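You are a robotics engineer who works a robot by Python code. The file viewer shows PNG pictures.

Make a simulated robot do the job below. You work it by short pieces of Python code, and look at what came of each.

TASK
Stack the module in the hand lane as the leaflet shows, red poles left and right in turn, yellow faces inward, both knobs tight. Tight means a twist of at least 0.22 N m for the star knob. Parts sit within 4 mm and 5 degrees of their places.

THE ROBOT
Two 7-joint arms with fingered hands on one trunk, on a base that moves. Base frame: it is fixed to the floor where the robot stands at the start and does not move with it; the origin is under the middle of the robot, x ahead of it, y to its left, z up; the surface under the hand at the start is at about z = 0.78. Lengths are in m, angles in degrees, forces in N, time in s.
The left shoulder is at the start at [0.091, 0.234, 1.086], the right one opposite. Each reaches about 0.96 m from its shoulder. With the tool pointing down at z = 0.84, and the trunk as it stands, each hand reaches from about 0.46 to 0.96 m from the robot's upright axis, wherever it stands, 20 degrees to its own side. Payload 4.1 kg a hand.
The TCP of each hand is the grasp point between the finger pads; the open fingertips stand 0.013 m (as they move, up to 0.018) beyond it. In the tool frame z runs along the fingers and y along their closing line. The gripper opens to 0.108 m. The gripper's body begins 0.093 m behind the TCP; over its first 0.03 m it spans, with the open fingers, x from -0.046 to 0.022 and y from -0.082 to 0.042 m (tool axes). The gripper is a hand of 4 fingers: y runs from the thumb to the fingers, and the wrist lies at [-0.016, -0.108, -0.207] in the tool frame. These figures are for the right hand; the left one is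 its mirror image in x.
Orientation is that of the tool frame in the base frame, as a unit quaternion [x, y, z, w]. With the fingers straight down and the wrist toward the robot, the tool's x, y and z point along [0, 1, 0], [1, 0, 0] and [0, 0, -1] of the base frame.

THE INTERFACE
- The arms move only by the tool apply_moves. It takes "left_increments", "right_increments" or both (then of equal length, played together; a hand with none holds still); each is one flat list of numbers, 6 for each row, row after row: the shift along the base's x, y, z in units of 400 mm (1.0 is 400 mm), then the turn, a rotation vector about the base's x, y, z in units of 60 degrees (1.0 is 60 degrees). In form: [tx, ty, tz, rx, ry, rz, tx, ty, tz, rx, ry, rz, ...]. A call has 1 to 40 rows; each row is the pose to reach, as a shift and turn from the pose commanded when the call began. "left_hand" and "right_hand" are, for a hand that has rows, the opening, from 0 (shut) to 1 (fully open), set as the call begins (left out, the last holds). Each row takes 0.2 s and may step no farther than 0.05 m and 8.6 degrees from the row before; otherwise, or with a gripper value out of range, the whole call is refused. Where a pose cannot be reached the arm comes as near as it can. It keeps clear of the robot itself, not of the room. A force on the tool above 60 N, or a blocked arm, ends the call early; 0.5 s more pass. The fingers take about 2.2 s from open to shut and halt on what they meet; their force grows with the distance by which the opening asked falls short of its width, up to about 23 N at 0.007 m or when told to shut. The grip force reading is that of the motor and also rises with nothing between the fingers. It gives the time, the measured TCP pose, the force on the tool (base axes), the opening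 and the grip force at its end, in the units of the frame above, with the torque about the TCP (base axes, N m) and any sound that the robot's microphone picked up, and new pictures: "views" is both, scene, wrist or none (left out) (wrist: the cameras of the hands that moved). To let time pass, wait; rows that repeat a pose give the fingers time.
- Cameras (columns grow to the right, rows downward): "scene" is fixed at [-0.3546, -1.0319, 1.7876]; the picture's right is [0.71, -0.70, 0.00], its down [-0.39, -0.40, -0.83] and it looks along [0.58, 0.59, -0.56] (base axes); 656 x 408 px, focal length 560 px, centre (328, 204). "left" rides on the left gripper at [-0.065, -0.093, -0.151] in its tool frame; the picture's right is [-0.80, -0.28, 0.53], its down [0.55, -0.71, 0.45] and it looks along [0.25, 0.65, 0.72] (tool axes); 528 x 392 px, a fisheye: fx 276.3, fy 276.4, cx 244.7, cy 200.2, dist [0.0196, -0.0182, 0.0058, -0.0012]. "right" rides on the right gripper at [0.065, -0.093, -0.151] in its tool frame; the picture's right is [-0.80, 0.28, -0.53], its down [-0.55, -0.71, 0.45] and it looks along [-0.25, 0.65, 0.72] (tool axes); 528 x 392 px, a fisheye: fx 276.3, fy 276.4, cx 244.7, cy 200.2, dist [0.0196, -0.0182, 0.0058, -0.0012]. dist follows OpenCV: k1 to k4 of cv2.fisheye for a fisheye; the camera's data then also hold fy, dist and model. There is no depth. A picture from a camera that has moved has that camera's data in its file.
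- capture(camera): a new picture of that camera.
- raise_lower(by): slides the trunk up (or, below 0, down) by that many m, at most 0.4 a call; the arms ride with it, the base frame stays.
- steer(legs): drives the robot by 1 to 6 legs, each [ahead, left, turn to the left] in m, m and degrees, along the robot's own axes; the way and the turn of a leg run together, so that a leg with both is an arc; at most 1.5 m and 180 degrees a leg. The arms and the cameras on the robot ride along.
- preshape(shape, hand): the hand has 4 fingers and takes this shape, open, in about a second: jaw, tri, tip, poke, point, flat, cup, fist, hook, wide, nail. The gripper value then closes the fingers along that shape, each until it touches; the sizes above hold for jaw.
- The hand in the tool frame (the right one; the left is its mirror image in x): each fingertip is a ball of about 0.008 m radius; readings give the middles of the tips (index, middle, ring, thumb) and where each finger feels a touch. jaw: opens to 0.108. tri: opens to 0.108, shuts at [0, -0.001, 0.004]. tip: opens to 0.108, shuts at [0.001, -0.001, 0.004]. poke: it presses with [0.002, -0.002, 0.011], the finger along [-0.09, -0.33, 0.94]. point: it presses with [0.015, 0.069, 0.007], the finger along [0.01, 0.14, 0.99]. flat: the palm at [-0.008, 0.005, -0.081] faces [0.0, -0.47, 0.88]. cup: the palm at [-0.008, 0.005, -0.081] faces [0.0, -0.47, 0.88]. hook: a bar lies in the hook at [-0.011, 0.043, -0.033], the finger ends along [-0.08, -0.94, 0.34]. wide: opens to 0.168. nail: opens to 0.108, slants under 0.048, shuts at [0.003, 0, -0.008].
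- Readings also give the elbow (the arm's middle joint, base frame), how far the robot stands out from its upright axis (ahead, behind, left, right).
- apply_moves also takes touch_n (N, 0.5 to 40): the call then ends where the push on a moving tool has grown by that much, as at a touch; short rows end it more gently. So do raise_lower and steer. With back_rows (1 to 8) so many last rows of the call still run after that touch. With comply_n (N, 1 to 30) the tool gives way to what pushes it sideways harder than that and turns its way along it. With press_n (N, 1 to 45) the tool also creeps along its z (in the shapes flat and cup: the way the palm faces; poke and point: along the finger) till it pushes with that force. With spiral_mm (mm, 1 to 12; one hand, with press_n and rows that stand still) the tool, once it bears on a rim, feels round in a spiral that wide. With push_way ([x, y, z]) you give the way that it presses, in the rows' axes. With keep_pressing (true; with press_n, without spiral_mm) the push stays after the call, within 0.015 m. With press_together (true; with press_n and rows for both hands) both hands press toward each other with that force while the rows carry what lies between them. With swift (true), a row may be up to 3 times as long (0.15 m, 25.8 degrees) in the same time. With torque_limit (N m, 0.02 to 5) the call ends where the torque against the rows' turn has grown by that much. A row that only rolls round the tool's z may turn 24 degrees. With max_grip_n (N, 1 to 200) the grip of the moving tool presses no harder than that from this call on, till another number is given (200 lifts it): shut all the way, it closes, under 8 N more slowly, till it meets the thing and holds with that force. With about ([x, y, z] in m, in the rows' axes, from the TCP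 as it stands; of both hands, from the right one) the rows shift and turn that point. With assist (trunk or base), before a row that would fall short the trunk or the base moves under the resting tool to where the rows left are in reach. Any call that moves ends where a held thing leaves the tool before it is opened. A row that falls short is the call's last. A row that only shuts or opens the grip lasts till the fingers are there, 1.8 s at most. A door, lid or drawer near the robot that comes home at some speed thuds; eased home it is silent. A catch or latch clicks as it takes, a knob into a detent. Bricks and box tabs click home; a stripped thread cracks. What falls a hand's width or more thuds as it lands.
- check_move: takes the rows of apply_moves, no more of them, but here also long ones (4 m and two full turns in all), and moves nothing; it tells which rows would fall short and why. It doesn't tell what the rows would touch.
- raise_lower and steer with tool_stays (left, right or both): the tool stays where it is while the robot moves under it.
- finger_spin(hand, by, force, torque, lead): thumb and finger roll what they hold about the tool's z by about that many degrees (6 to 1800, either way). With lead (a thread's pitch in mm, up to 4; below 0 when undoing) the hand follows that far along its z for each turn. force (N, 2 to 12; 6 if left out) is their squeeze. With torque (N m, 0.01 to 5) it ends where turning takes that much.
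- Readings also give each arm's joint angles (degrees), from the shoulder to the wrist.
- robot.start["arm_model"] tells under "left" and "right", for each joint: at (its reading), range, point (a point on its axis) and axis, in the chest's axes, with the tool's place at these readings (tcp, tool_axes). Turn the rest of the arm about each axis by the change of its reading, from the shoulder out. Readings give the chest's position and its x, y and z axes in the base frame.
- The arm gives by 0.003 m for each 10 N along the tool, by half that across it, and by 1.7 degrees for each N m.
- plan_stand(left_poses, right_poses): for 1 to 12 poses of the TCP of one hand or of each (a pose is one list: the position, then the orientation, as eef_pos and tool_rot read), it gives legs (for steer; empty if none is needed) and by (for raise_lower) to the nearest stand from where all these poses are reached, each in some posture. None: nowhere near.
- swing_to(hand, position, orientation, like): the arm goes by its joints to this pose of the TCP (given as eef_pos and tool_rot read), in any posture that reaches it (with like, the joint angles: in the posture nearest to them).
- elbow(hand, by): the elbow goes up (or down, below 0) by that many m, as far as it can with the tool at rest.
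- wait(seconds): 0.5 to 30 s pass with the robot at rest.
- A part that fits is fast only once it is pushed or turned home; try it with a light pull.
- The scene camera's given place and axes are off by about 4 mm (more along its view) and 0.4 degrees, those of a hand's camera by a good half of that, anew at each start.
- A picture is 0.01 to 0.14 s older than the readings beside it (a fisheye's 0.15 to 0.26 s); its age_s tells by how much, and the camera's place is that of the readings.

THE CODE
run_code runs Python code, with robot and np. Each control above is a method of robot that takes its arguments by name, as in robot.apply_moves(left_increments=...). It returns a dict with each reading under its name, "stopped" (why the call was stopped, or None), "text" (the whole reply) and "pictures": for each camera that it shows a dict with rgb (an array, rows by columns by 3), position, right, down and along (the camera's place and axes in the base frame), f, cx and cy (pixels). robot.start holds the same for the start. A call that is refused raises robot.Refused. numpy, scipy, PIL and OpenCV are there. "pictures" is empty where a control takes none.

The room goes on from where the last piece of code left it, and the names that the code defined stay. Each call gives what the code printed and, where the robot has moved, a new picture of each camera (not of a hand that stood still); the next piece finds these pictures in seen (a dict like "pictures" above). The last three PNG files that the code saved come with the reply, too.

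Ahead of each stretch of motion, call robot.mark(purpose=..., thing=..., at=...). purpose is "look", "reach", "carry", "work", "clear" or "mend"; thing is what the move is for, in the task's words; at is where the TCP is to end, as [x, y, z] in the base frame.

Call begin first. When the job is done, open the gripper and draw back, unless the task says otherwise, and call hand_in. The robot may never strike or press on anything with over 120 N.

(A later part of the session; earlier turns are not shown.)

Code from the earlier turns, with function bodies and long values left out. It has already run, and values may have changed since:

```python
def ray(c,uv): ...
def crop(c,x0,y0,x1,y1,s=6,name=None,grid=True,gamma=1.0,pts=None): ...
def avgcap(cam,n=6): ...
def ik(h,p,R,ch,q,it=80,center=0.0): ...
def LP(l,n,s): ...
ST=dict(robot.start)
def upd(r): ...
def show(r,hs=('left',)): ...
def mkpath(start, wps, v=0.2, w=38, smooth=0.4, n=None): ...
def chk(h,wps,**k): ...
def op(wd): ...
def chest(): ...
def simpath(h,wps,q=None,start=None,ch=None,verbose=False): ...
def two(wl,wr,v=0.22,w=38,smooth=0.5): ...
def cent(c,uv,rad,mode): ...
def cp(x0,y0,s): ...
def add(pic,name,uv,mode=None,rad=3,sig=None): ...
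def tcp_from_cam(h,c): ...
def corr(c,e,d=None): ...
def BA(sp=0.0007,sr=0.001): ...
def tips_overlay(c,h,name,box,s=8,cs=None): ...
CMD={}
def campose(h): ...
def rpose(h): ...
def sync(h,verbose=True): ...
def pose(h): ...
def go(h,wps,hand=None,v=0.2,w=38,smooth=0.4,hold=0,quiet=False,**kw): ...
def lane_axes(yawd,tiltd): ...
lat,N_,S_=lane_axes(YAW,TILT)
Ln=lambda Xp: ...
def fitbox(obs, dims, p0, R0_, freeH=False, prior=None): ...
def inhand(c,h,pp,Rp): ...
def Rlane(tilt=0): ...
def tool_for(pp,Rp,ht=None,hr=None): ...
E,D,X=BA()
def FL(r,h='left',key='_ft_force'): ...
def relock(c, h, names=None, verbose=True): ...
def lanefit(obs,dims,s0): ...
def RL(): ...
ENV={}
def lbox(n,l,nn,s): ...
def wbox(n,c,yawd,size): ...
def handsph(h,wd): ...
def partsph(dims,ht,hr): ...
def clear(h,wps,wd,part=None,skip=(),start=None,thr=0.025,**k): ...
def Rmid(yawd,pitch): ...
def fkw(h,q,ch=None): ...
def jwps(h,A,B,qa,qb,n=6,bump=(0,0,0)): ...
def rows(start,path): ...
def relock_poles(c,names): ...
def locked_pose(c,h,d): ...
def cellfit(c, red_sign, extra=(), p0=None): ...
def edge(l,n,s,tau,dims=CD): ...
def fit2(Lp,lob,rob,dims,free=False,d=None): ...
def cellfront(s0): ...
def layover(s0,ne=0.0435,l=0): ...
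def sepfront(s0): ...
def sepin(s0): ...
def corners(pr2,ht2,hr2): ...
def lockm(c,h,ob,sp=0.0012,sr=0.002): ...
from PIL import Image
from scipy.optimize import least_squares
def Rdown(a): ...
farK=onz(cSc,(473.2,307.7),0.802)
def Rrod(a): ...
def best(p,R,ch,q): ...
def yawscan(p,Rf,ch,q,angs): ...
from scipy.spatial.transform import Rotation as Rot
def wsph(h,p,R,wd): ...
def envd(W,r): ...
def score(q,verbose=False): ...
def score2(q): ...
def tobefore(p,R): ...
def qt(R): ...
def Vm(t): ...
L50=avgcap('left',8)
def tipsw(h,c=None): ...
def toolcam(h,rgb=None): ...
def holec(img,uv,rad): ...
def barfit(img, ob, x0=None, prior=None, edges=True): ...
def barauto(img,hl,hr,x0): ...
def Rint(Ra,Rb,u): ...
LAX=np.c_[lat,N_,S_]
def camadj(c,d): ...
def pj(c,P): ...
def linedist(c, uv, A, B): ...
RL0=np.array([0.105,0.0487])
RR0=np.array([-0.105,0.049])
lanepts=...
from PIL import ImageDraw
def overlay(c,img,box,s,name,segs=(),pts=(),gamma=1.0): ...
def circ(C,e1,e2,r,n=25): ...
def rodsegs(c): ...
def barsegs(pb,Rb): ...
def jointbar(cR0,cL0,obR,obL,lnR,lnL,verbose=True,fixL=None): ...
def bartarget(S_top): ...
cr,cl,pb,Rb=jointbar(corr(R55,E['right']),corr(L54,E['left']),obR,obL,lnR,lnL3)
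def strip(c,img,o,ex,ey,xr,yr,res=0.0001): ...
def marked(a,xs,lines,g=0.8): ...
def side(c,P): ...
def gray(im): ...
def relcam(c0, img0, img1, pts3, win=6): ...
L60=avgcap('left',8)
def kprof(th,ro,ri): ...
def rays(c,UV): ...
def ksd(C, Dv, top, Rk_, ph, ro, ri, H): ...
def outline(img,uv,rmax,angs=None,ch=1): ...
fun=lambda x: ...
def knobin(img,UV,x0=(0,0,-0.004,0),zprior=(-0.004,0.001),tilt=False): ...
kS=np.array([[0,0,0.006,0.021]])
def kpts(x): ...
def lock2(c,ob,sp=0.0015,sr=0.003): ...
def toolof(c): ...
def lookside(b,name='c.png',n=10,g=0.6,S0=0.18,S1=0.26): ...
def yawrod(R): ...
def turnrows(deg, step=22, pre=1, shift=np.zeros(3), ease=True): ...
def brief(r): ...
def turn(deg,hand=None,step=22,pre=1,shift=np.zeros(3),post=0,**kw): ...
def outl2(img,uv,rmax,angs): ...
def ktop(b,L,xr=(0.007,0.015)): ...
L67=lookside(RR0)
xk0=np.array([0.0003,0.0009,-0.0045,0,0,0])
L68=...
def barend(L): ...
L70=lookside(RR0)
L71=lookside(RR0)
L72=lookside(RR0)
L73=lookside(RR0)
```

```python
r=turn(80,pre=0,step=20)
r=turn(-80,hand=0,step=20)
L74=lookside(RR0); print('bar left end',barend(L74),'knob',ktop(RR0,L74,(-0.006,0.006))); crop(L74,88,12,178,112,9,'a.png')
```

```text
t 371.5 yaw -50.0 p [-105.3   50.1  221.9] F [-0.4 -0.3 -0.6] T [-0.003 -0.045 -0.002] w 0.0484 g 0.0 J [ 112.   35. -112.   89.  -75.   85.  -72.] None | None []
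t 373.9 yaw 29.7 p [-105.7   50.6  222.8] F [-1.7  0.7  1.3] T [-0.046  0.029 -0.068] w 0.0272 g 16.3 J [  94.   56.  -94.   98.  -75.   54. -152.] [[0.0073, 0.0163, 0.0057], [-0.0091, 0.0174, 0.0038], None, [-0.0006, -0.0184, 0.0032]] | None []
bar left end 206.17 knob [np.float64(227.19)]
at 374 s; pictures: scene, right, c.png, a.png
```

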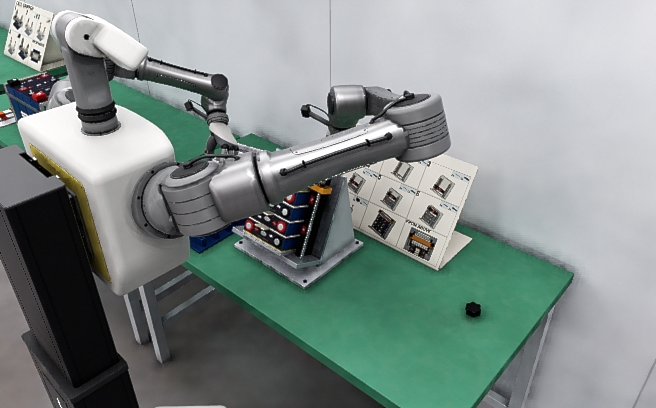

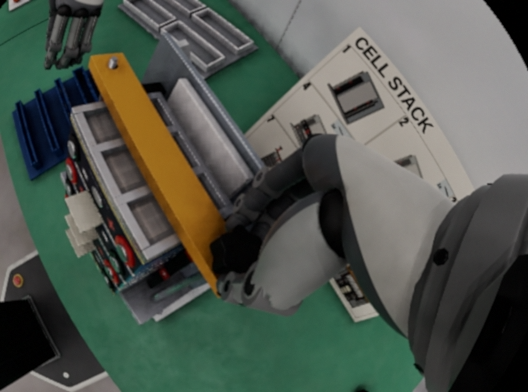

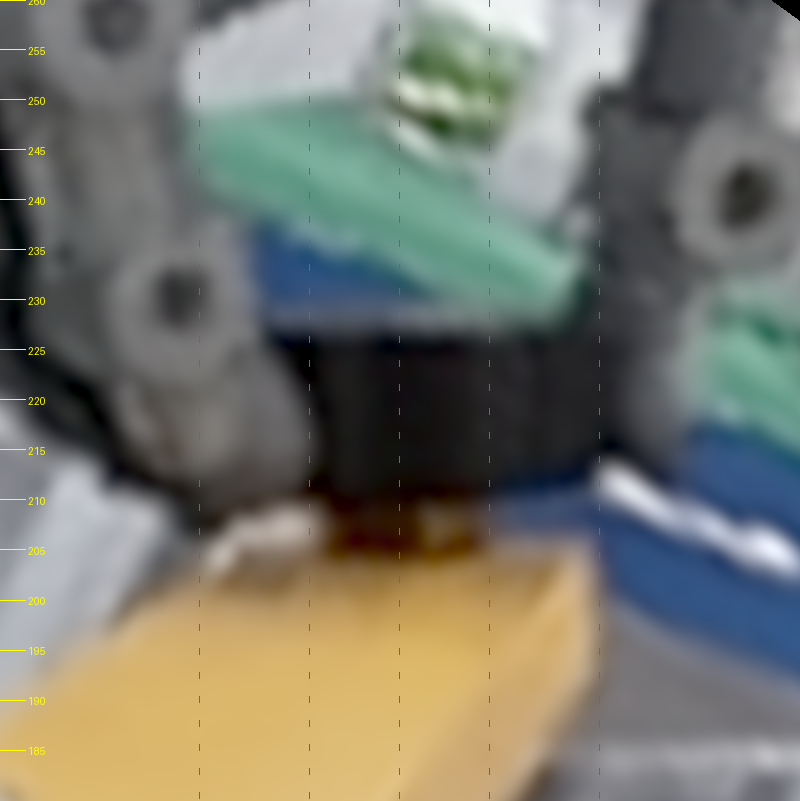

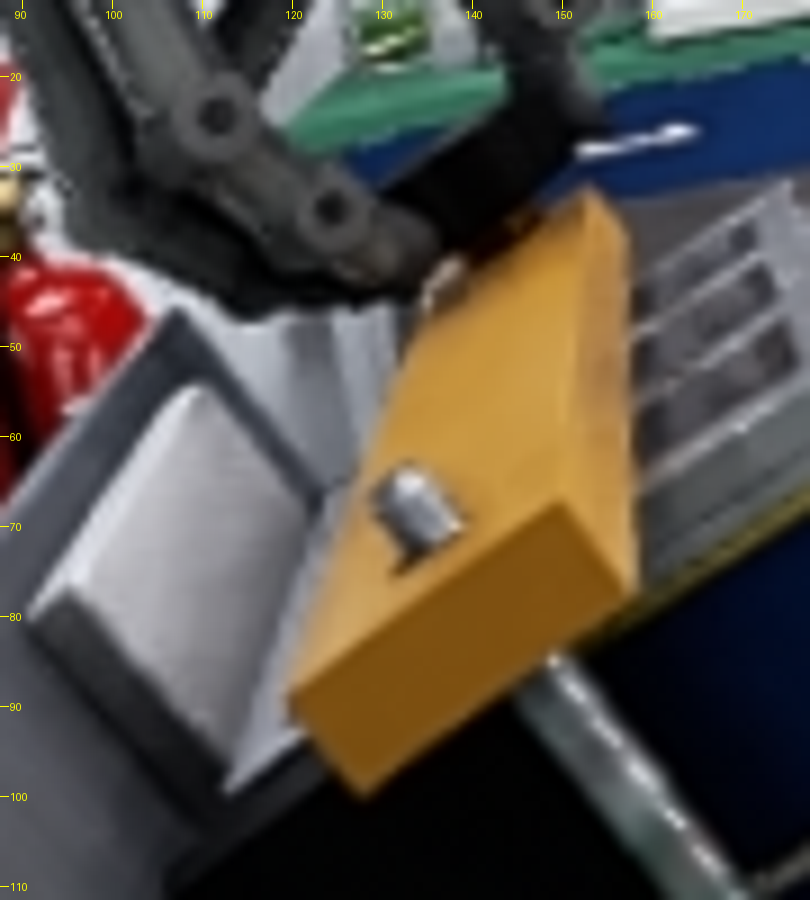

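```python
L74=avgcap('left',16)
ims=[]
for L in (L50,L68,L74):
    a,xs,ys=strip(cl,L['rgb'],LP(0.125 if L is not L50 else 0.105,RL0[1],0),N_,S_,(-0.021,0.021) if L is not L50 else (-0.01,0.01),(0.165,0.225),res=0.00008); im=marked(a,xs,(-0.018,0.018,0.004,-0.004)); 
    d=ImageDraw.Draw(im)
    for s in np.arange(0.17,0.225,0.005): v=(0.225-s)/0.00008; d.line([(0,v),(15,v)],fill=(255,255,0)); d.text((18,v-5),f'{s*1e3:.0f}',fill=(255,255,0))
    ims.append(im)
W=Image.new('RGB',(sum(i.size[0]+6 for i in ims),ims[0].size[1])); x=0
for i in ims: W.paste(i,(x,0)); x+=i.size[0]+6
W.save('a.png')
def endN(L):
    a,xs,ys=strip(cl,L['rgb'],LP(0.125,RL0[1],0),N_,S_,(-0.024,0.024),(0.195,0.202),res=0.0001); v=(a[...,0]-a[...,2]).mean(0); v2=a[...,0].mean(0)
    g=np.gradient(v)*(xs<-0.01); w=np.clip(g-0.5*g.max(),0,None); b=w@xs/w.sum()
    g=np.gradient(v2)*(xs>0.012)*(xs<0.0185); w=np.clip(g-0.5*g.max(),0,None); f=w@xs/w.sum()
    a,xs,ys=strip(cl,L['rgb'],LP(*RL0,0),N_,S_,(-0.008,0.008),(0.165,0.178),res=0.0001); v=a.mean(2).mean(0); g=np.gradient(v)*(xs<-0.002); w=np.clip(g-0.5*g.max(),0,None)
    return np.round([b*1e3,f*1e3,w@xs/w.sum()*1e3],2)
for n,L in dict(L60=L60,L67=L67,L68=L68,L70=L70,L71=L71,L72=L72,L73=L73,L74=L74).items(): print(n,barend(L),endN(L))
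R74=avgcap('right',12); crop(R74,70,40,170,160,8,'b.png',gamma=0.7)
```

```text
L60 204.48 [-19.02  16.71  -4.12]
L67 204.45 [-18.84  16.99  -3.89]
L68 204.24 [-18.79  17.2   -3.82]
L70 204.91 [-18.9   16.94  -3.98]
L71 209.69 [-19.3   16.29  -4.26]
L72 206.1 [-19.04  16.82  -3.98]
L73 206.57 [-18.95  16.81  -3.95]
L74 206.17 [-19.1   16.68  -4.03]
at 374 s; pictures: a.png, b.png
```

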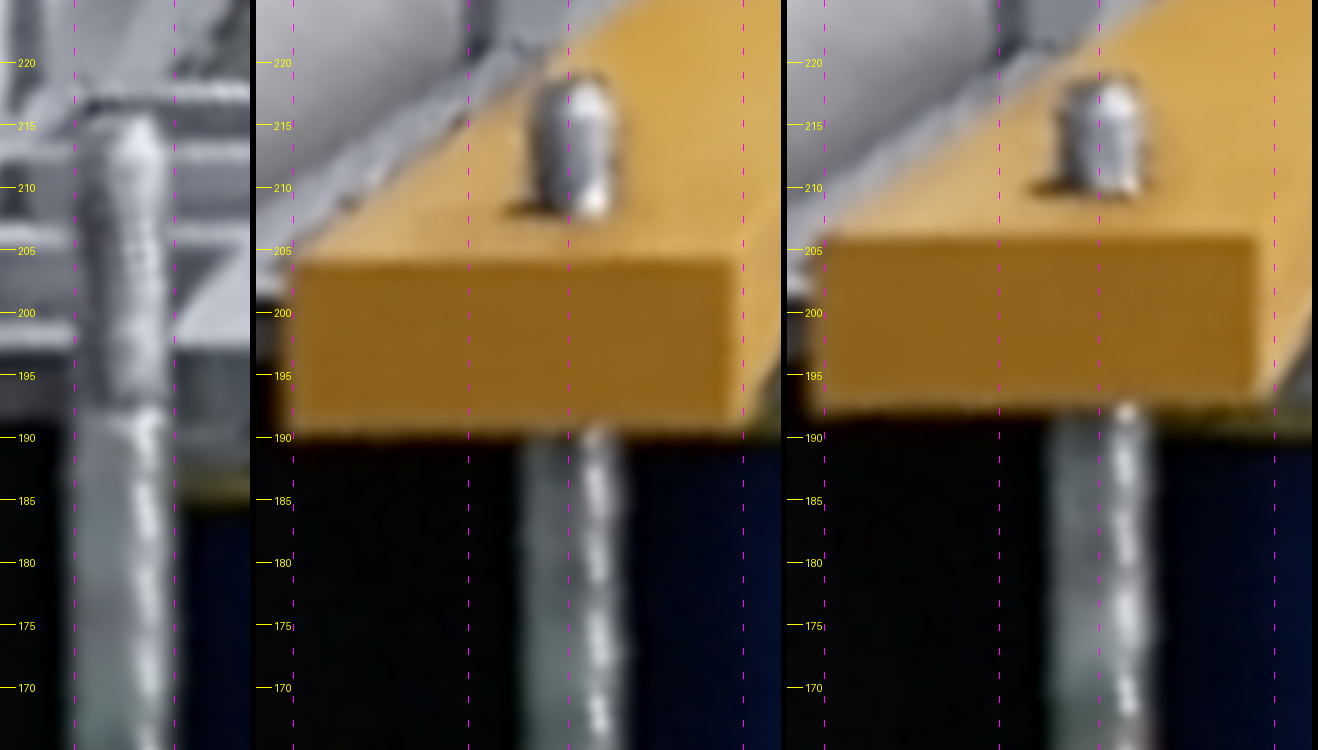

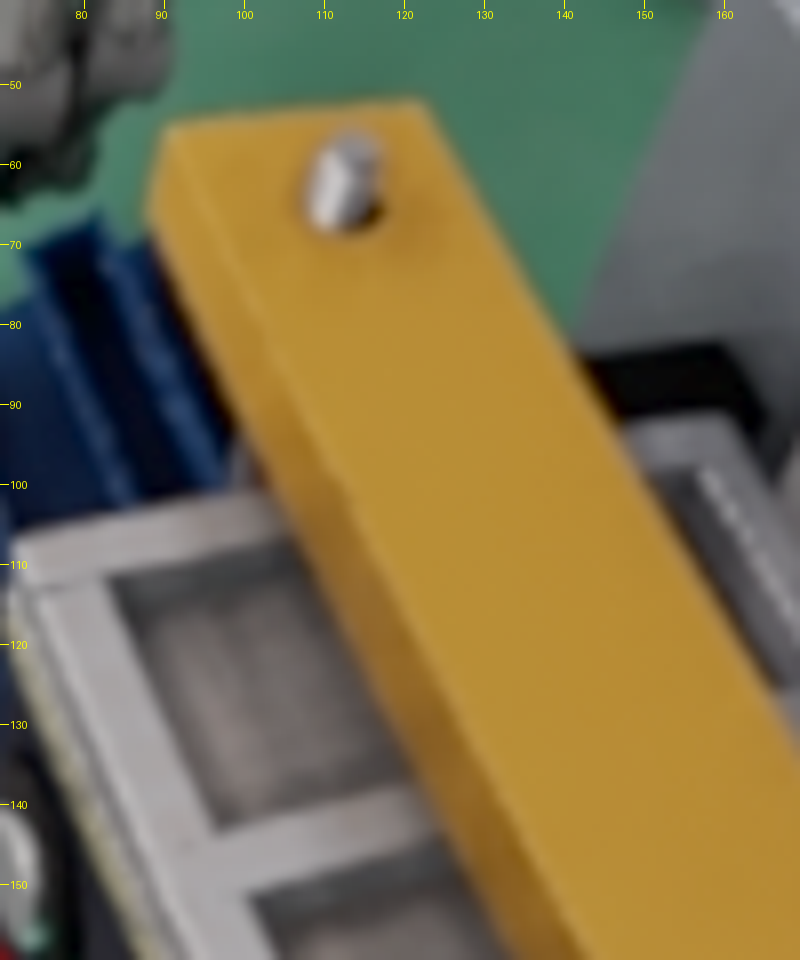

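```python
ENV.pop('nK',None); ENV['kR']=(LP(-0.105,0.049,0.219),LAX,np.array([0.0135,0.0135,0.008]))
p,R=pose('right'); print(np.round(Ln(p),4),yawrod(R))
Rk=Rdown(-30); pk=np.r_[farK[:2],0.853]
wp=[(p+0.032*S_,R,0.07),(LP(-0.19,0.07,0.262),Rint(R,Rk,0.25)),(np.array([0.56,-0.47,0.97]),Rint(R,Rk,0.8)),(pk,Rk)]
clear('right',wp,0.048,thr=0.04,w=35)
o=simpath('right',wp); print(np.round(o[0]),o[1],o[2])
o=chk('right',wp+[(np.r_[farK[:2],0.797],Rk)],w=35)
```

```text
[-0.1056  0.0498  0.2222] 29.72841204446161
clear {'hand-back': (-3, 0.0), 'hand-strip': (12, 0.0), 'hand-rail-1': (22, 0.0), 'hand-rod-1': (19, 0.0), 'hand-gusset': (12, 0.0), 'hand-stack': (22, 0.0), 'hand-bar': (8, 0.0), 'hand-kR': (5, 0.02), 'hand-fK': (38, 0.98)} rows 18
[  64.   72.  -89.   82. -128.   45. -100.] 19.43516521708412 4.179462426006368e-16
rows 19
every row is in reach
right fingertips at the last pose, as now bent (base frame): [[0.624, -0.56, 0.792], [0.614, -0.577, 0.793], [0.584, -0.579, 0.868], [0.579, -0.548, 0.794]]
at 374 s; pictures: scene
```

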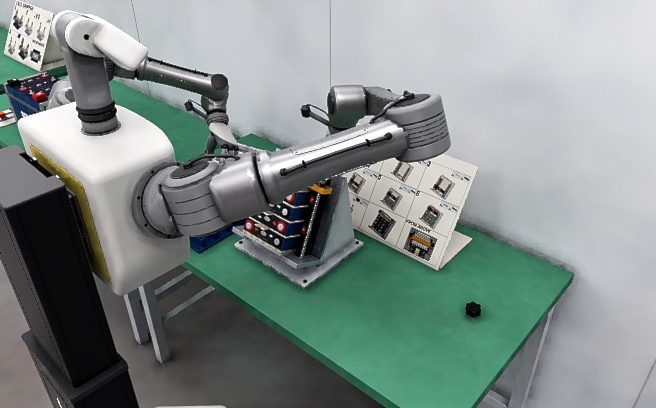

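```python
def flow(h,wps,hand=None,pre=0,hold=0,v=0.2,w=38,smooth=0.4,**kw):
    s=pose(h); pa=mkpath(s,wps,v=v,w=w,smooth=smooth); inc=[0.0]*6*pre+list(rows(s,pa)); inc+=inc[-6:]*hold
    a={h+'_increments':[float(x) for x in inc]}; a.update(kw)
    if hand is not None: a[h+'_hand']=float(hand)
    r=robot.apply_moves(**a); upd(r); show(r,(h,))
    if r['stopped']: sync(h)
    else: CMD[h]=(np.array(wps[-1][0]),wps[-1][1])
    return r
print(np.array(rows(pose('right'),mkpath(pose('right'),wp))).shape)
robot.mark(purpose='reach',thing='star knob',at=[float(farK[0]),float(farK[1]),0.797])
r=flow('right',wp,hand=op(0.05),pre=1,w=35,hold=1)
R75=avgcap('right',8); crop(R75,150,200,290,340,7,'a.png',gamma=0.6)
L75=avgcap('left',10); crop(L75,88,12,178,112,9,'c.png'); print(barend(L75))
```

```text
(108,)
t 379.9 stopped: None
  right p [0.601, -0.5568, 0.8525] q [0.865, 0.501, -0.002, -0.001] F [-0.1, -0.4, 0.0] T [-0.02, -0.02, -0.01] w 0.0512 g 0.0 J [76.1, 71.1, -107.1, 82.2, -125.1, 39.6, -93.0]
  > right joints allow a turn about the tool's z of: [120.0, -20.0]
206.25
at 380 s; pictures: scene, right, a.png, c.png
```

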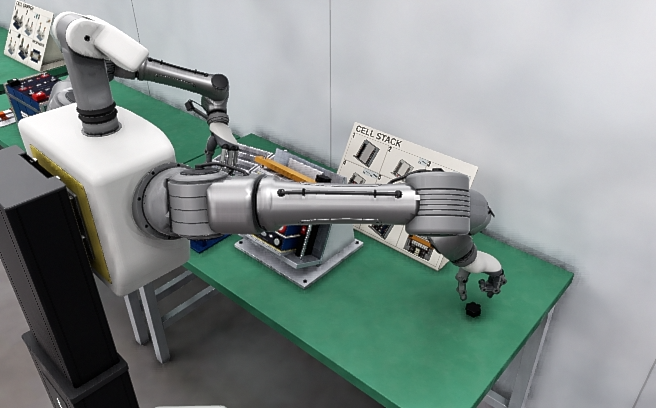

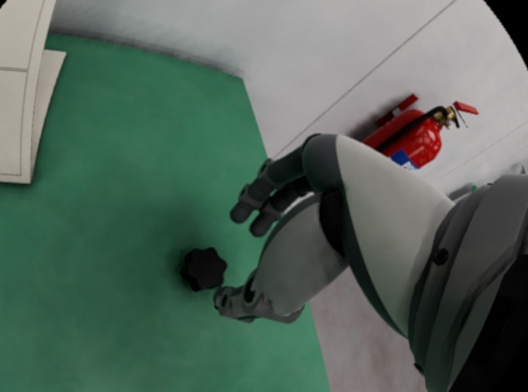

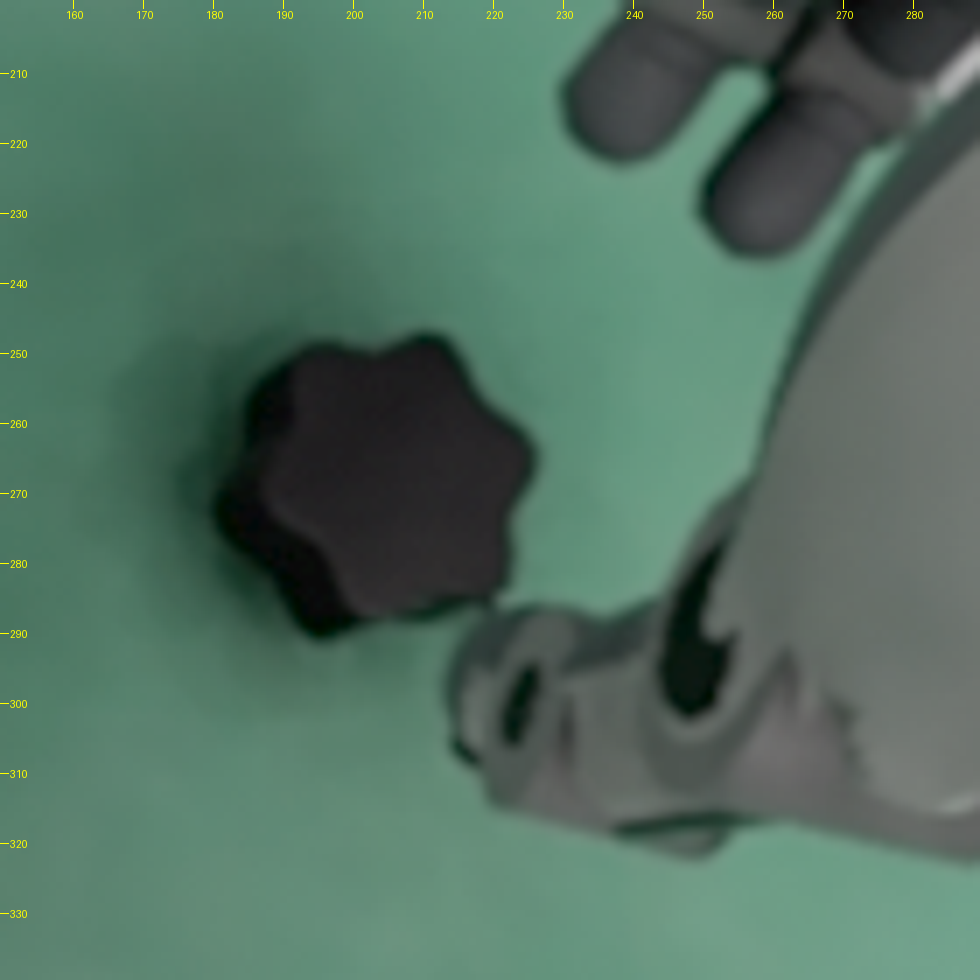

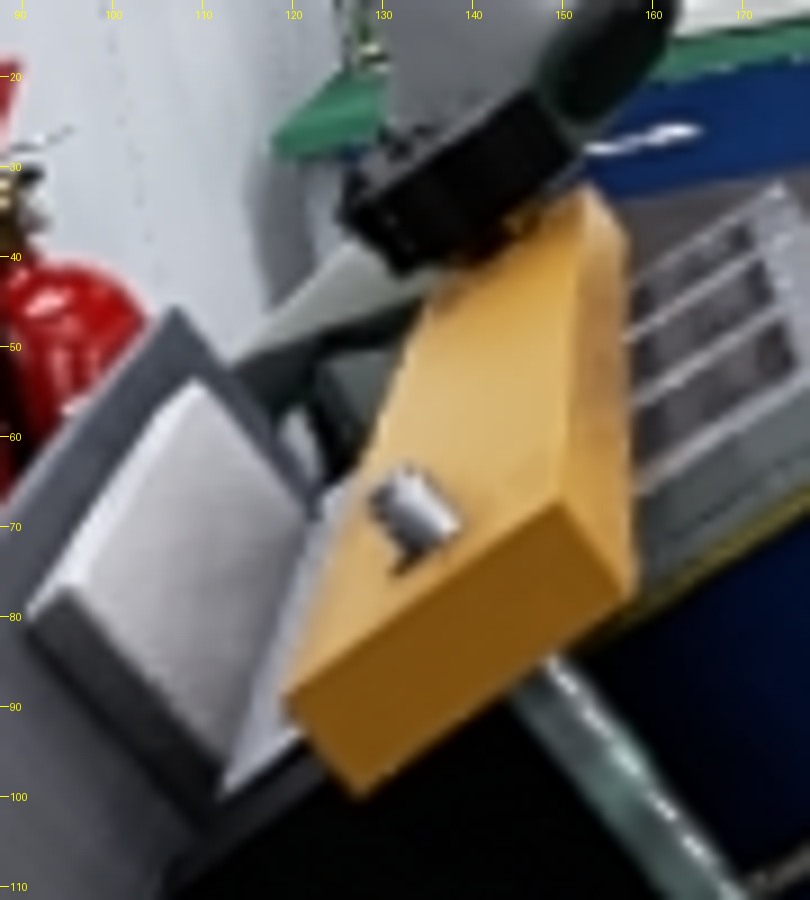

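```python
c=corr(R75,E['right']); UV=outline(R75['rgb'],(203,268),32,[a for a in range(0,360,4) if not 36<a<64]); Dv=rays(c,UV); C=np.array(c['position'])
fun=lambda x:ksd(C,Dv,np.r_[x[:2],0.802],Rdown(0),x[2],x[3],x[4],x[5])/0.0003
s=min((least_squares(fun,np.r_[farK[:2],ph,0.019,0.0158,0.016],loss='soft_l1',x_scale=[1,1,50,1,1,1]) for ph in (0,0.35,0.7)),key=lambda s:s.cost)
print(np.round(s.x[:2],4),'phase',round(np.degrees(s.x[2]),1),np.round(s.x[3:]*1e3,1),round(s.fun.std(),2))
p,R=pose('right'); pc,Rc=tcp_from_cam('right',R75); print(p,pc)
Rk=Rdown(-30)
tgt=np.r_[s.x[:2],0.7975]+np.r_[(p-pc)[:2],0.5*(p-pc)[2]]+Rk@np.array([0.0,-0.0005,0])
r=go('right',[(tgt+[0,0,0.02],Rk,0.06),(tgt,Rk,0.04)],touch_n=None) if False else go('right',[(tgt+[0,0,0.02],Rk,0.06),(tgt,Rk,0.04)])
R76=avgcap('right',4)
overlay(toolcam('right'),R76['rgb'],(190,205,280,295),10,'a.png',[circ(xk0[:3]+[0,0,z],np.array([1.,0,0]),np.array([0,1.,0]),0.0193,60) for z in (0,0.016)],gamma=0.5)
```

```text
[ 0.6049 -0.5575] phase 22.6 [16.  19.5 16.5] 4.33
[ 0.6012 -0.5587  0.853 ] [ 0.6013 -0.5572  0.8533]
t 381.9 stopped: None
  right p [0.6057, -0.5587, 0.7985] q [0.865, 0.501, -0.002, -0.001] F [-0.9, -0.1, 0.1] T [0.01, 0.03, -0.01] w 0.0512 g 0.0 J [70.8, 65.6, -106.9, 75.5, -128.7, 36.0, -89.4]
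  > right joints allow a turn about the tool's z of: [110.0, -20.0]
at 382 s; pictures: scene, right, a.png
```

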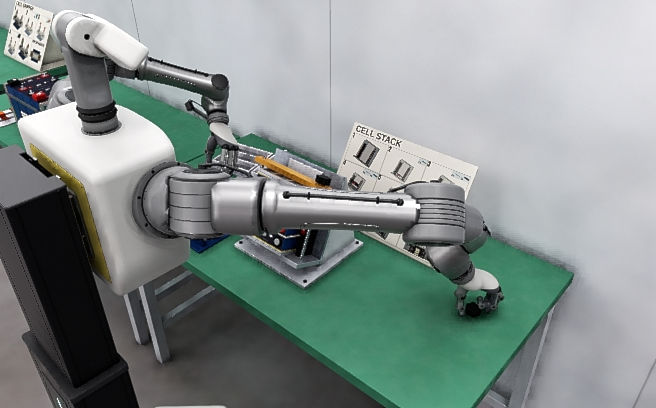

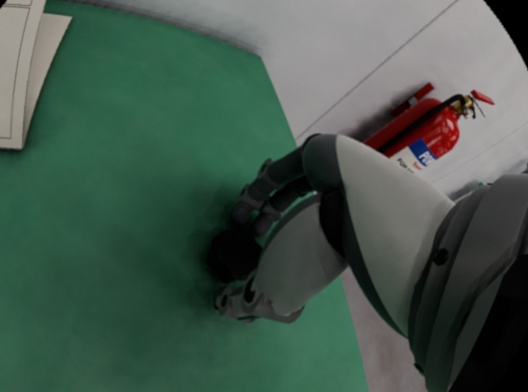

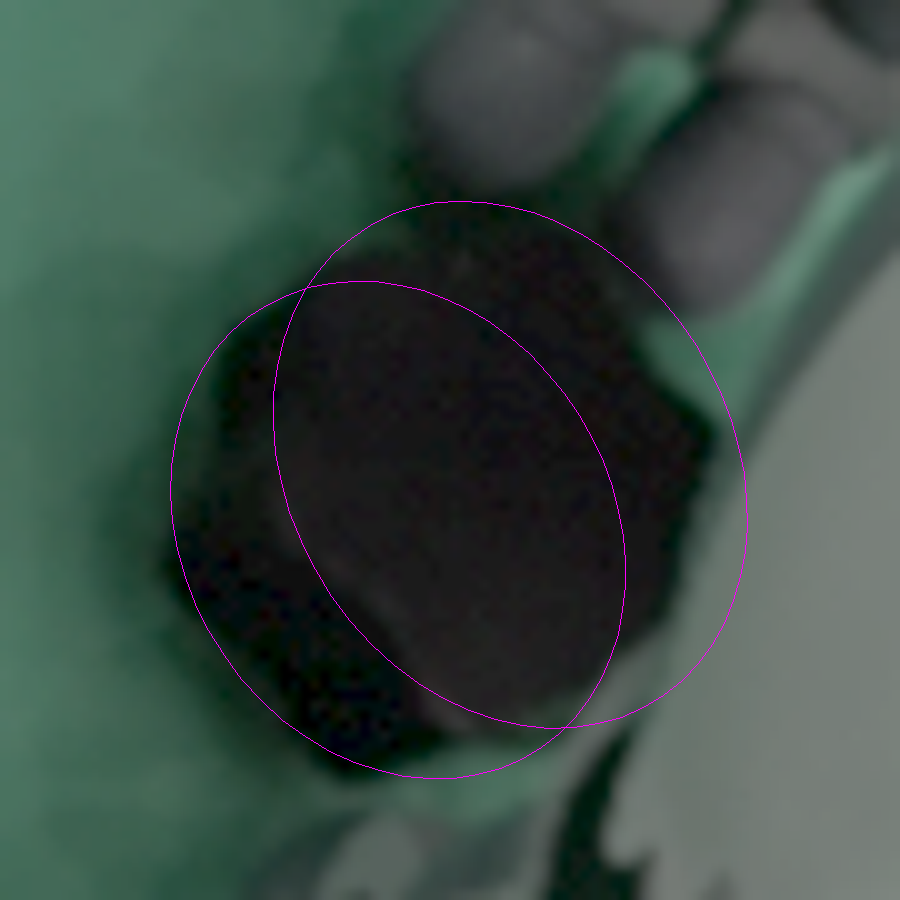

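```python
r=go('right',[],hand=0,hold=2); print(r['right_fingertips'])
p,R=pose('right')
Rt=Rrod(30)
wpk=[(p+[0,0,0.03],R,0.08),(np.array([0.55,-0.46,0.99]),Rint(R,Rt,0.25)),(LP(-0.17,0.075,0.29),Rint(R,Rt,0.6)),(LP(0.05,0.055,0.28),Rt),(LP(0.105,0.049,0.268),Rt,0.1)]
clear('right',wpk,0.03,part=kS,thr=0.04,skip=('fK','table'),w=32)
def Rturn(a0,a1,n=8): return [(LP(0.105,0.049,0.226),Rrod(a)) for a in np.linspace(a0,a1,n)]
o=chk('right',wpk+Rturn(30,-110),w=35)
pl,Rl=pose('left'); WL,rL=wsph('left',pl,Rl,0.03)
ol=ik('left',pl,Rl,chest(),np.array(ST['left_joint angles'],float))[2]
for a in (30,0,-30,-60,-90,-110):
    W,rr=wsph('right',LP(0.105,0.049,0.224),Rrod(a),0.048); print(a,round((np.linalg.norm(W[:,None]-WL[None],axis=2)-rr[:,None]-rL[None]).min(),3), np.round(np.linalg.norm(W[-2:,None]-ol[None,3:],axis=2).min(0),3))
```

```text
t 383.4 stopped: None
  right p [0.6057, -0.559, 0.7983] q [0.865, 0.501, -0.002, -0.001] F [-1.2, -0.1, 0.7] T [-0.03, 0.01, 0.01] w 0.0304 g 23.7 J [70.8, 65.6, -106.9, 75.5, -128.7, 36.0, -89.4]
  > left_mean force: [-0.05, -0.03, 0.2]
  > right_mean force: [0.12, -0.03, 0.14]
  > right_touch: [[0.008, 0.0172, 0.0041], [-0.007, 0.0155, 0.0042], -, [0.0, -0.0191, 0.0029]]
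  > right joints allow a turn about the tool's z of: [110.0, -20.0]
[[0.0101, 0.0217, 0.0037], [-0.01, 0.0204, 0.0034], [-0.027, -0.0075, -0.0633], [-0.0011, -0.0245, 0.0027]]
clear {'hand-back': (36, 0.99), 'part-kR': (33, 0.68), 'part-rod1': (26, 0.99), 'part-bar': (38, 0.99)} rows 25
rows 46
right hand would fall short: row 37, 38, 39, 40 (row 37: the arm would meet the robot's body; short by 0.0 m and 3.0 degrees; no clear posture reaches the last pose from here; it does with the base 0.1 m ahead and 0.0 to the left; it does with the tool turned by [26.0, -8.0, -12.0] degrees about the base axes; with assist the robot looks for a place from which the rows are in reach)
right fingertips at the last pose, as now bent (base frame): [[0.466, 0.032, 1.052], [0.449, 0.039, 1.06], [0.468, 0.073, 1.123], [0.468, 0.079, 1.052]]
30 0.09 [0.448 0.379 0.318 0.298]
0 0.108 [0.406 0.33  0.261 0.246]
-30 0.102 [0.397 0.309 0.21  0.198]
-60 0.09 [0.409 0.327 0.186 0.177]
-90 0.086 [0.42  0.328 0.206 0.196]
-110 0.088 [0.445 0.349 0.218 0.221]
at 383 s; pictures: scene, right
```

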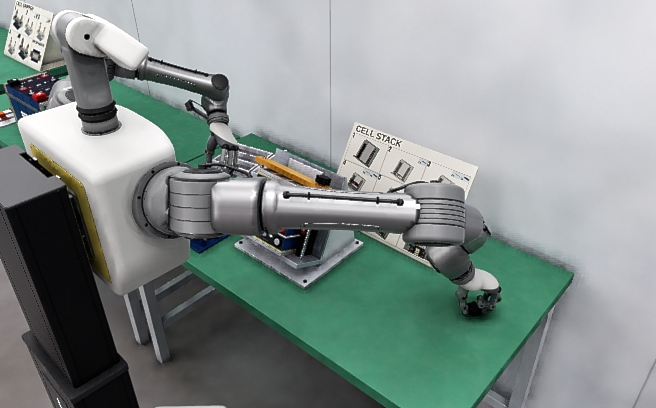

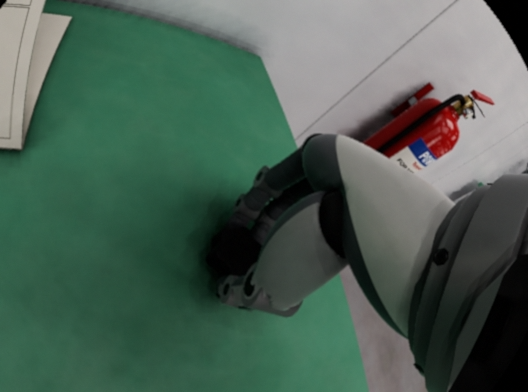

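```python
def rawrows(h,wps):
    p0,R0=pose(h); out=[]; 
    for p,R in wps: out+=list((p-p0)/0.4)+list(np.degrees(Rot.from_matrix(R@R0.T).as_rotvec())/60)
    return [float(x) for x in out]
import re
p,R=pose('right')
for off in (np.zeros(3),-0.1*lat,-0.15*lat,np.array([-0.05,-0.1,0])):
    Rt=Rrod(30); P=LP(0.105,0.049,0.226)+off
    pre=[(p+[0,0,0.03],R),(np.array([0.55,-0.46,0.99]),Rint(R,Rt,0.25)),(LP(-0.17,0.075,0.29),Rint(R,Rt,0.6)),(P+0.04*S_,Rt),(P,Rt)]
    res=[]
    for angs in (np.arange(25,-125,-5),np.arange(35,90,5)):
        t=robot.check_move(right_increments=rawrows('right',pre+[(P,Rrod(a)) for a in angs]))['text']
        m=re.search(r'short: row (\d+)',t); res.append((angs[int(m.group(1))-6],t[t.find('('):t.find('(')+60]) if m else 'all')
    print(np.round(off,3),res)
```

```text
[0. 0. 0.] [(np.int64(-95), "(row 30: the arm would meet the robot's body; short by 0.0 m"), (np.int64(65), '(row 12: joint 7 at its end (1 is at the shoulder); short by')]
[ 0.008 -0.1   -0.   ] ['all', (np.int64(60), '(row 11: joint 7 at its end (1 is at the shoulder); short by')]
[ 0.012 -0.15  -0.   ] ['all', (np.int64(55), '(row 10: joint 7 at its end (1 is at the shoulder); short by')]
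[-0.05 -0.1   0.  ] ['all', (np.int64(70), '(row 13: joint 7 at its end (1 is at the shoulder); short by')]
at 383 s; pictures: scene
```

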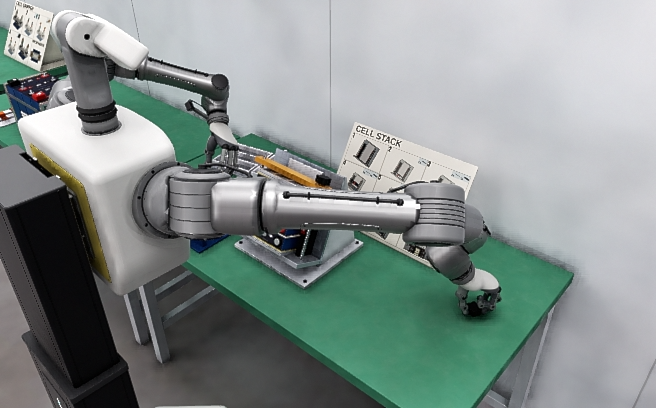

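```python
Rt=Rrod(48)
wpk=[(p+[0,0,0.03],R,0.08),(np.array([0.55,-0.46,0.99]),Rint(R,Rt,0.2)),(LP(-0.17,0.075,0.29),Rint(R,Rt,0.55)),(LP(0.05,0.055,0.28),Rint(R,Rt,0.97)),(LP(0.105,0.049,0.268),Rt,0.1)]
clear('right',wpk,0.03,part=kS,thr=0.04,skip=('fK','table'),w=34)
o=chk('right',wpk,w=34)
if 'every row' in o['text']:
    robot.mark(purpose='carry',thing='star knob',at=[float(x) for x in LP(0.105,0.049,0.228)])
    r=go('right',wpk,v=0.2,w=34,hold=1); print(r['right_fingertips'])
    R77=avgcap('right',12); L77=lookside(RL0,S0=0.195,S1=0.285)
    crop(R77,180,200,280,300,10,'a.png',gamma=0.6)
```

```text
clear {'hand-back': (34, 0.99), 'part-kR': (33, 0.68), 'part-rod1': (26, 0.99), 'part-bar': (38, 0.99)} rows 25
rows 25
every row is in reach
right fingertips at the last pose, as now bent (base frame): [[0.485, 0.08, 1.088], [0.498, 0.067, 1.083], [0.522, 0.036, 1.147], [0.468, 0.038, 1.099]]
t 389.9 stopped: None
  right p [0.4813, 0.0577, 1.0944] q [0.316, 0.926, -0.082, -0.189] F [0.6, 0.0, -0.8] T [0.02, -0.02, 0.0] w 0.0293 g 15.6 J [97.1, 29.3, -86.0, 76.4, -65.9, 56.7, -164.5]
  > right_touch: [[0.0083, 0.0173, 0.0044], [-0.0057, 0.0165, 0.0045], -, [0.0007, -0.0201, 0.0032]]
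  > right joints allow a turn about the tool's z of: [130.0, 0.0]
[[0.0105, 0.0204, 0.0037], [-0.0088, 0.0185, 0.0044], [-0.0278, -0.0042, -0.0711], [-0.003, -0.0251, 0.0018]]
at 390 s; pictures: scene, right, c.png, a.png
```

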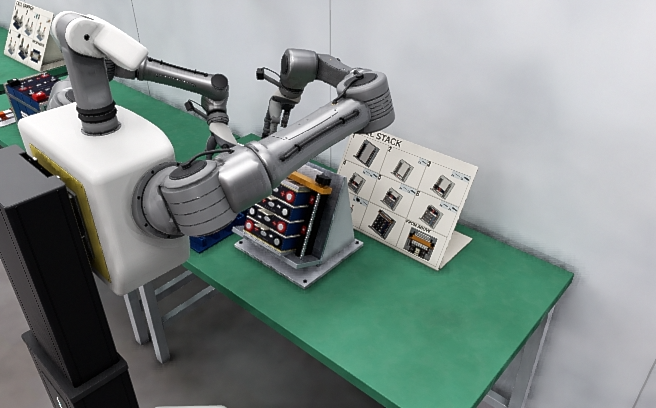

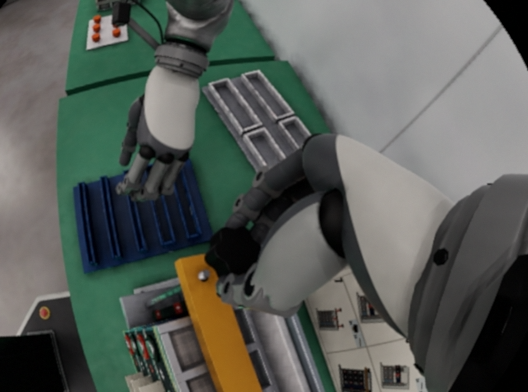

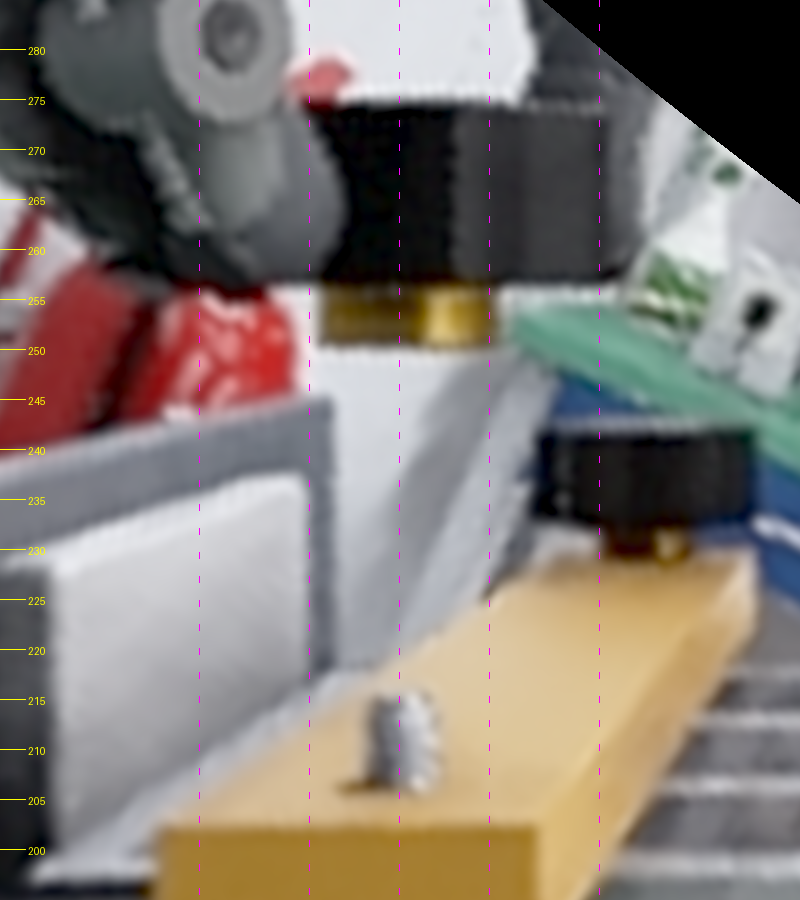

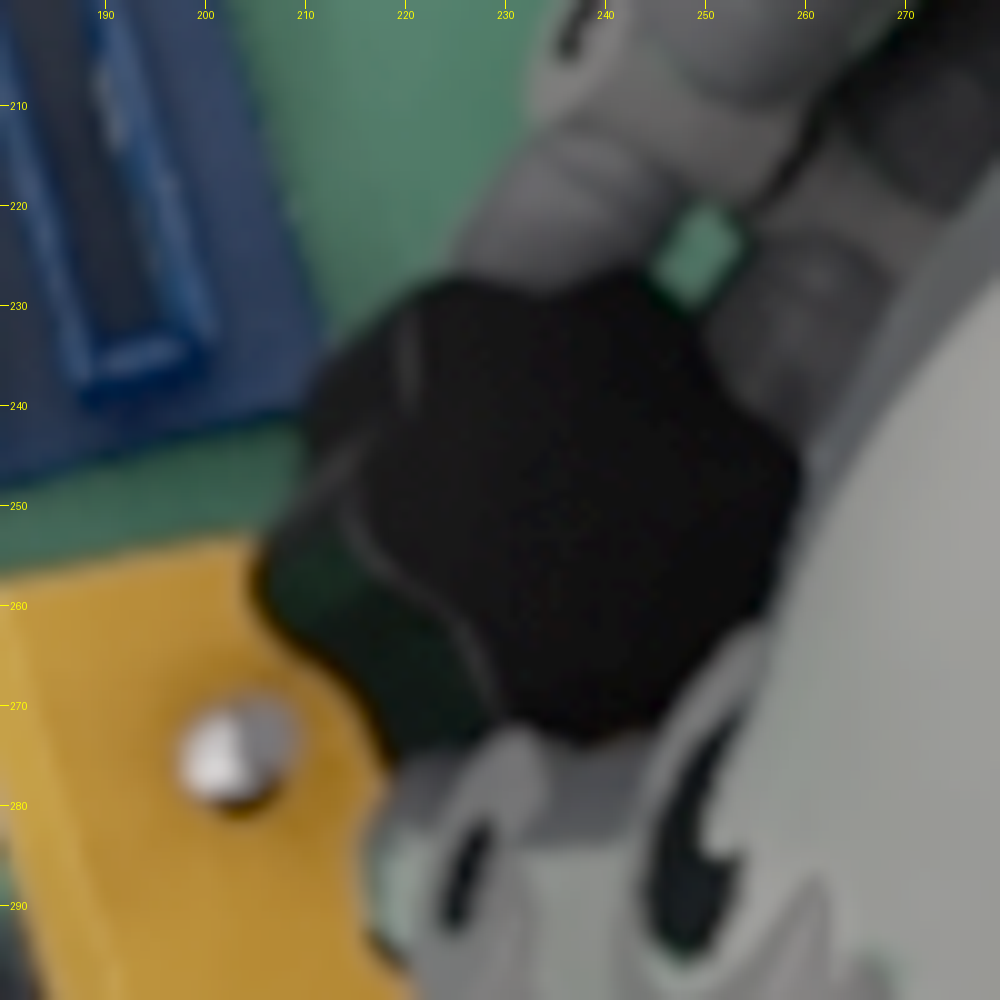

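```python
img=R77['rgb']; KN=dict(ro=0.0193,ri=0.0159,H=0.016)
UV=np.vstack([outline(img,(234,250),34,list(range(124,172,3)),ch=0),outline(img,(234,250),30,list(range(180,246,3))),outline(img,(234,250),27,list(range(252,350,4)))])
xs_=[knobin(img,UV,x0=(0.001,0.001,-0.004,ph),zprior=(-0.0048,0.0003)) for ph in (0.2,0.5,0.8)]; xk=xs_[1]
ct=toolcam('right',img); overlay(ct,img,(190,210,270,290),12,'a.png',kpts(xk),pts=[np.array(ct['position'])+0.1*np.ravel(ray(ct,u)) for u in UV],gamma=0.5)
c=corr(R77,E['right'])
ob={'rodLt':(205.7,273.0),'bLF':(176,260.3),'labL2':(156.5,312.5)}
cr77=lock2(c,{'rodLt':(205.7,273.0)}); pt,Rt=toolof(cr77)
print('tcp',np.round(Ln(pt),4),'z',np.round(LAX.T@Rt[:,2],4))
for z in (0,0.0225): print('knob',z,np.round((Ln(pt+Rt@(xk[:3]+[0,0,z]))-lanepts['rodLt'])*1e3,2))
print(np.round(LAX.T@(LP(*lanepts['rodLt'])-cr77['position']),3))
```

```text
knob top in tool [ 3.46 -1.95 -7.99] phase 24.1 tilt [-0. -0.] 2.52
knob top in tool [ 3.46 -1.95 -7.99] phase 24.1 tilt [-0. -0.] 2.52
knob top in tool [ 3.46 -1.95 -7.99] phase 24.1 tilt [-0. -0.] 2.52
lock [ 0.  -0.5  0.3] [-0.03 -0.   -0.  ] [ 0.1 -0. ]
tcp [0.106  0.0479 0.2684] z [ 0.0006 -0.0045 -1.    ]
knob 0 [ 1.87  3.09 61.16]
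knob 0.0225 [ 1.88  2.99 38.66]
[ 0.027 -0.113 -0.21 ]
at 390 s; pictures: a.png
```

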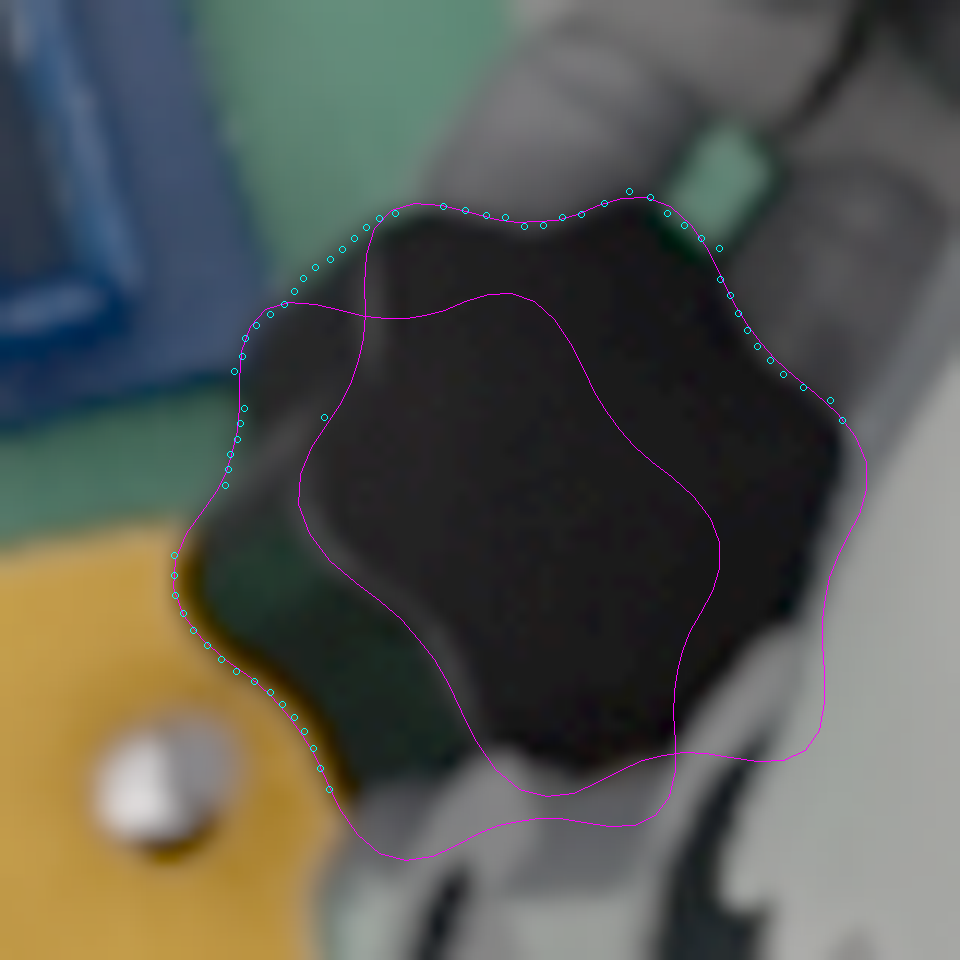

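```python
p,R=pose('right')
p1=p-0.00235*lat-0.0009*N_
r=go('right',[(p1-0.018*S_,R,0.025),(p1-0.032*S_,R,0.025),(p1-0.044*S_,R,0.007)],smooth=0,touch_n=3.0)
brief(r)
L78=lookside(RL0); R78=avgcap('right',6); crop(R78,180,200,280,300,10,'a.png',gamma=0.6)
```

```text
t 393.3 stopped: stopped in row 15 (right hand): the force on the tool changed by as much as was asked; the commanded pose now lies on the row's line, as far along as the tool got
  right p [0.4675, 0.0528, 1.0572] q [0.316, 0.926, -0.082, -0.189] F [0.5, 0.2, -0.1] T [0.08, -0.03, 0.02] w 0.0274 g 22.7 J [94.9, 29.5, -88.3, 80.2, -68.8, 52.5, -162.1]
  > right_touch: [[0.0095, 0.0166, 0.0043], [-0.0059, 0.0151, 0.0037], -, [0.0001, -0.0189, 0.0032]]
  > right joints allow a turn about the tool's z of: [130.0, 0.0]
  > stopped in row 15 (right hand): the force on the tool changed by as much as was asked; the commanded pose now lies on the row's line, as far along as the tool got
sync right cam [0.4682 0.0532 1.0578] read-cam [-0.7 -0.4 -0.6] [-0.15  0.05 -0.18] cam-cmd [-13.3  -3.5 -37.2] [ 0.04 -0.28  0.02]
t 393.3 yaw 47.8 p [102.3  46.7 227.6] F [ 0.2 -0.5  0.1] T [-0.036 -0.063  0.05 ] w 0.0274 g 22.7 J [  95.   30.  -88.   80.  -69.   52. -162.] [[0.0095, 0.0166, 0.0043], [-0.0059, 0.0151, 0.0037], None, [0.0001, -0.0189, 0.0032]] | stopped in row 15 (right hand): the force on the tool changed by as much as was asked; the commanded pose now lies on the row's line, as far along as the tool got []
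at 393 s; pictures: scene, right, c.png, a.png
```

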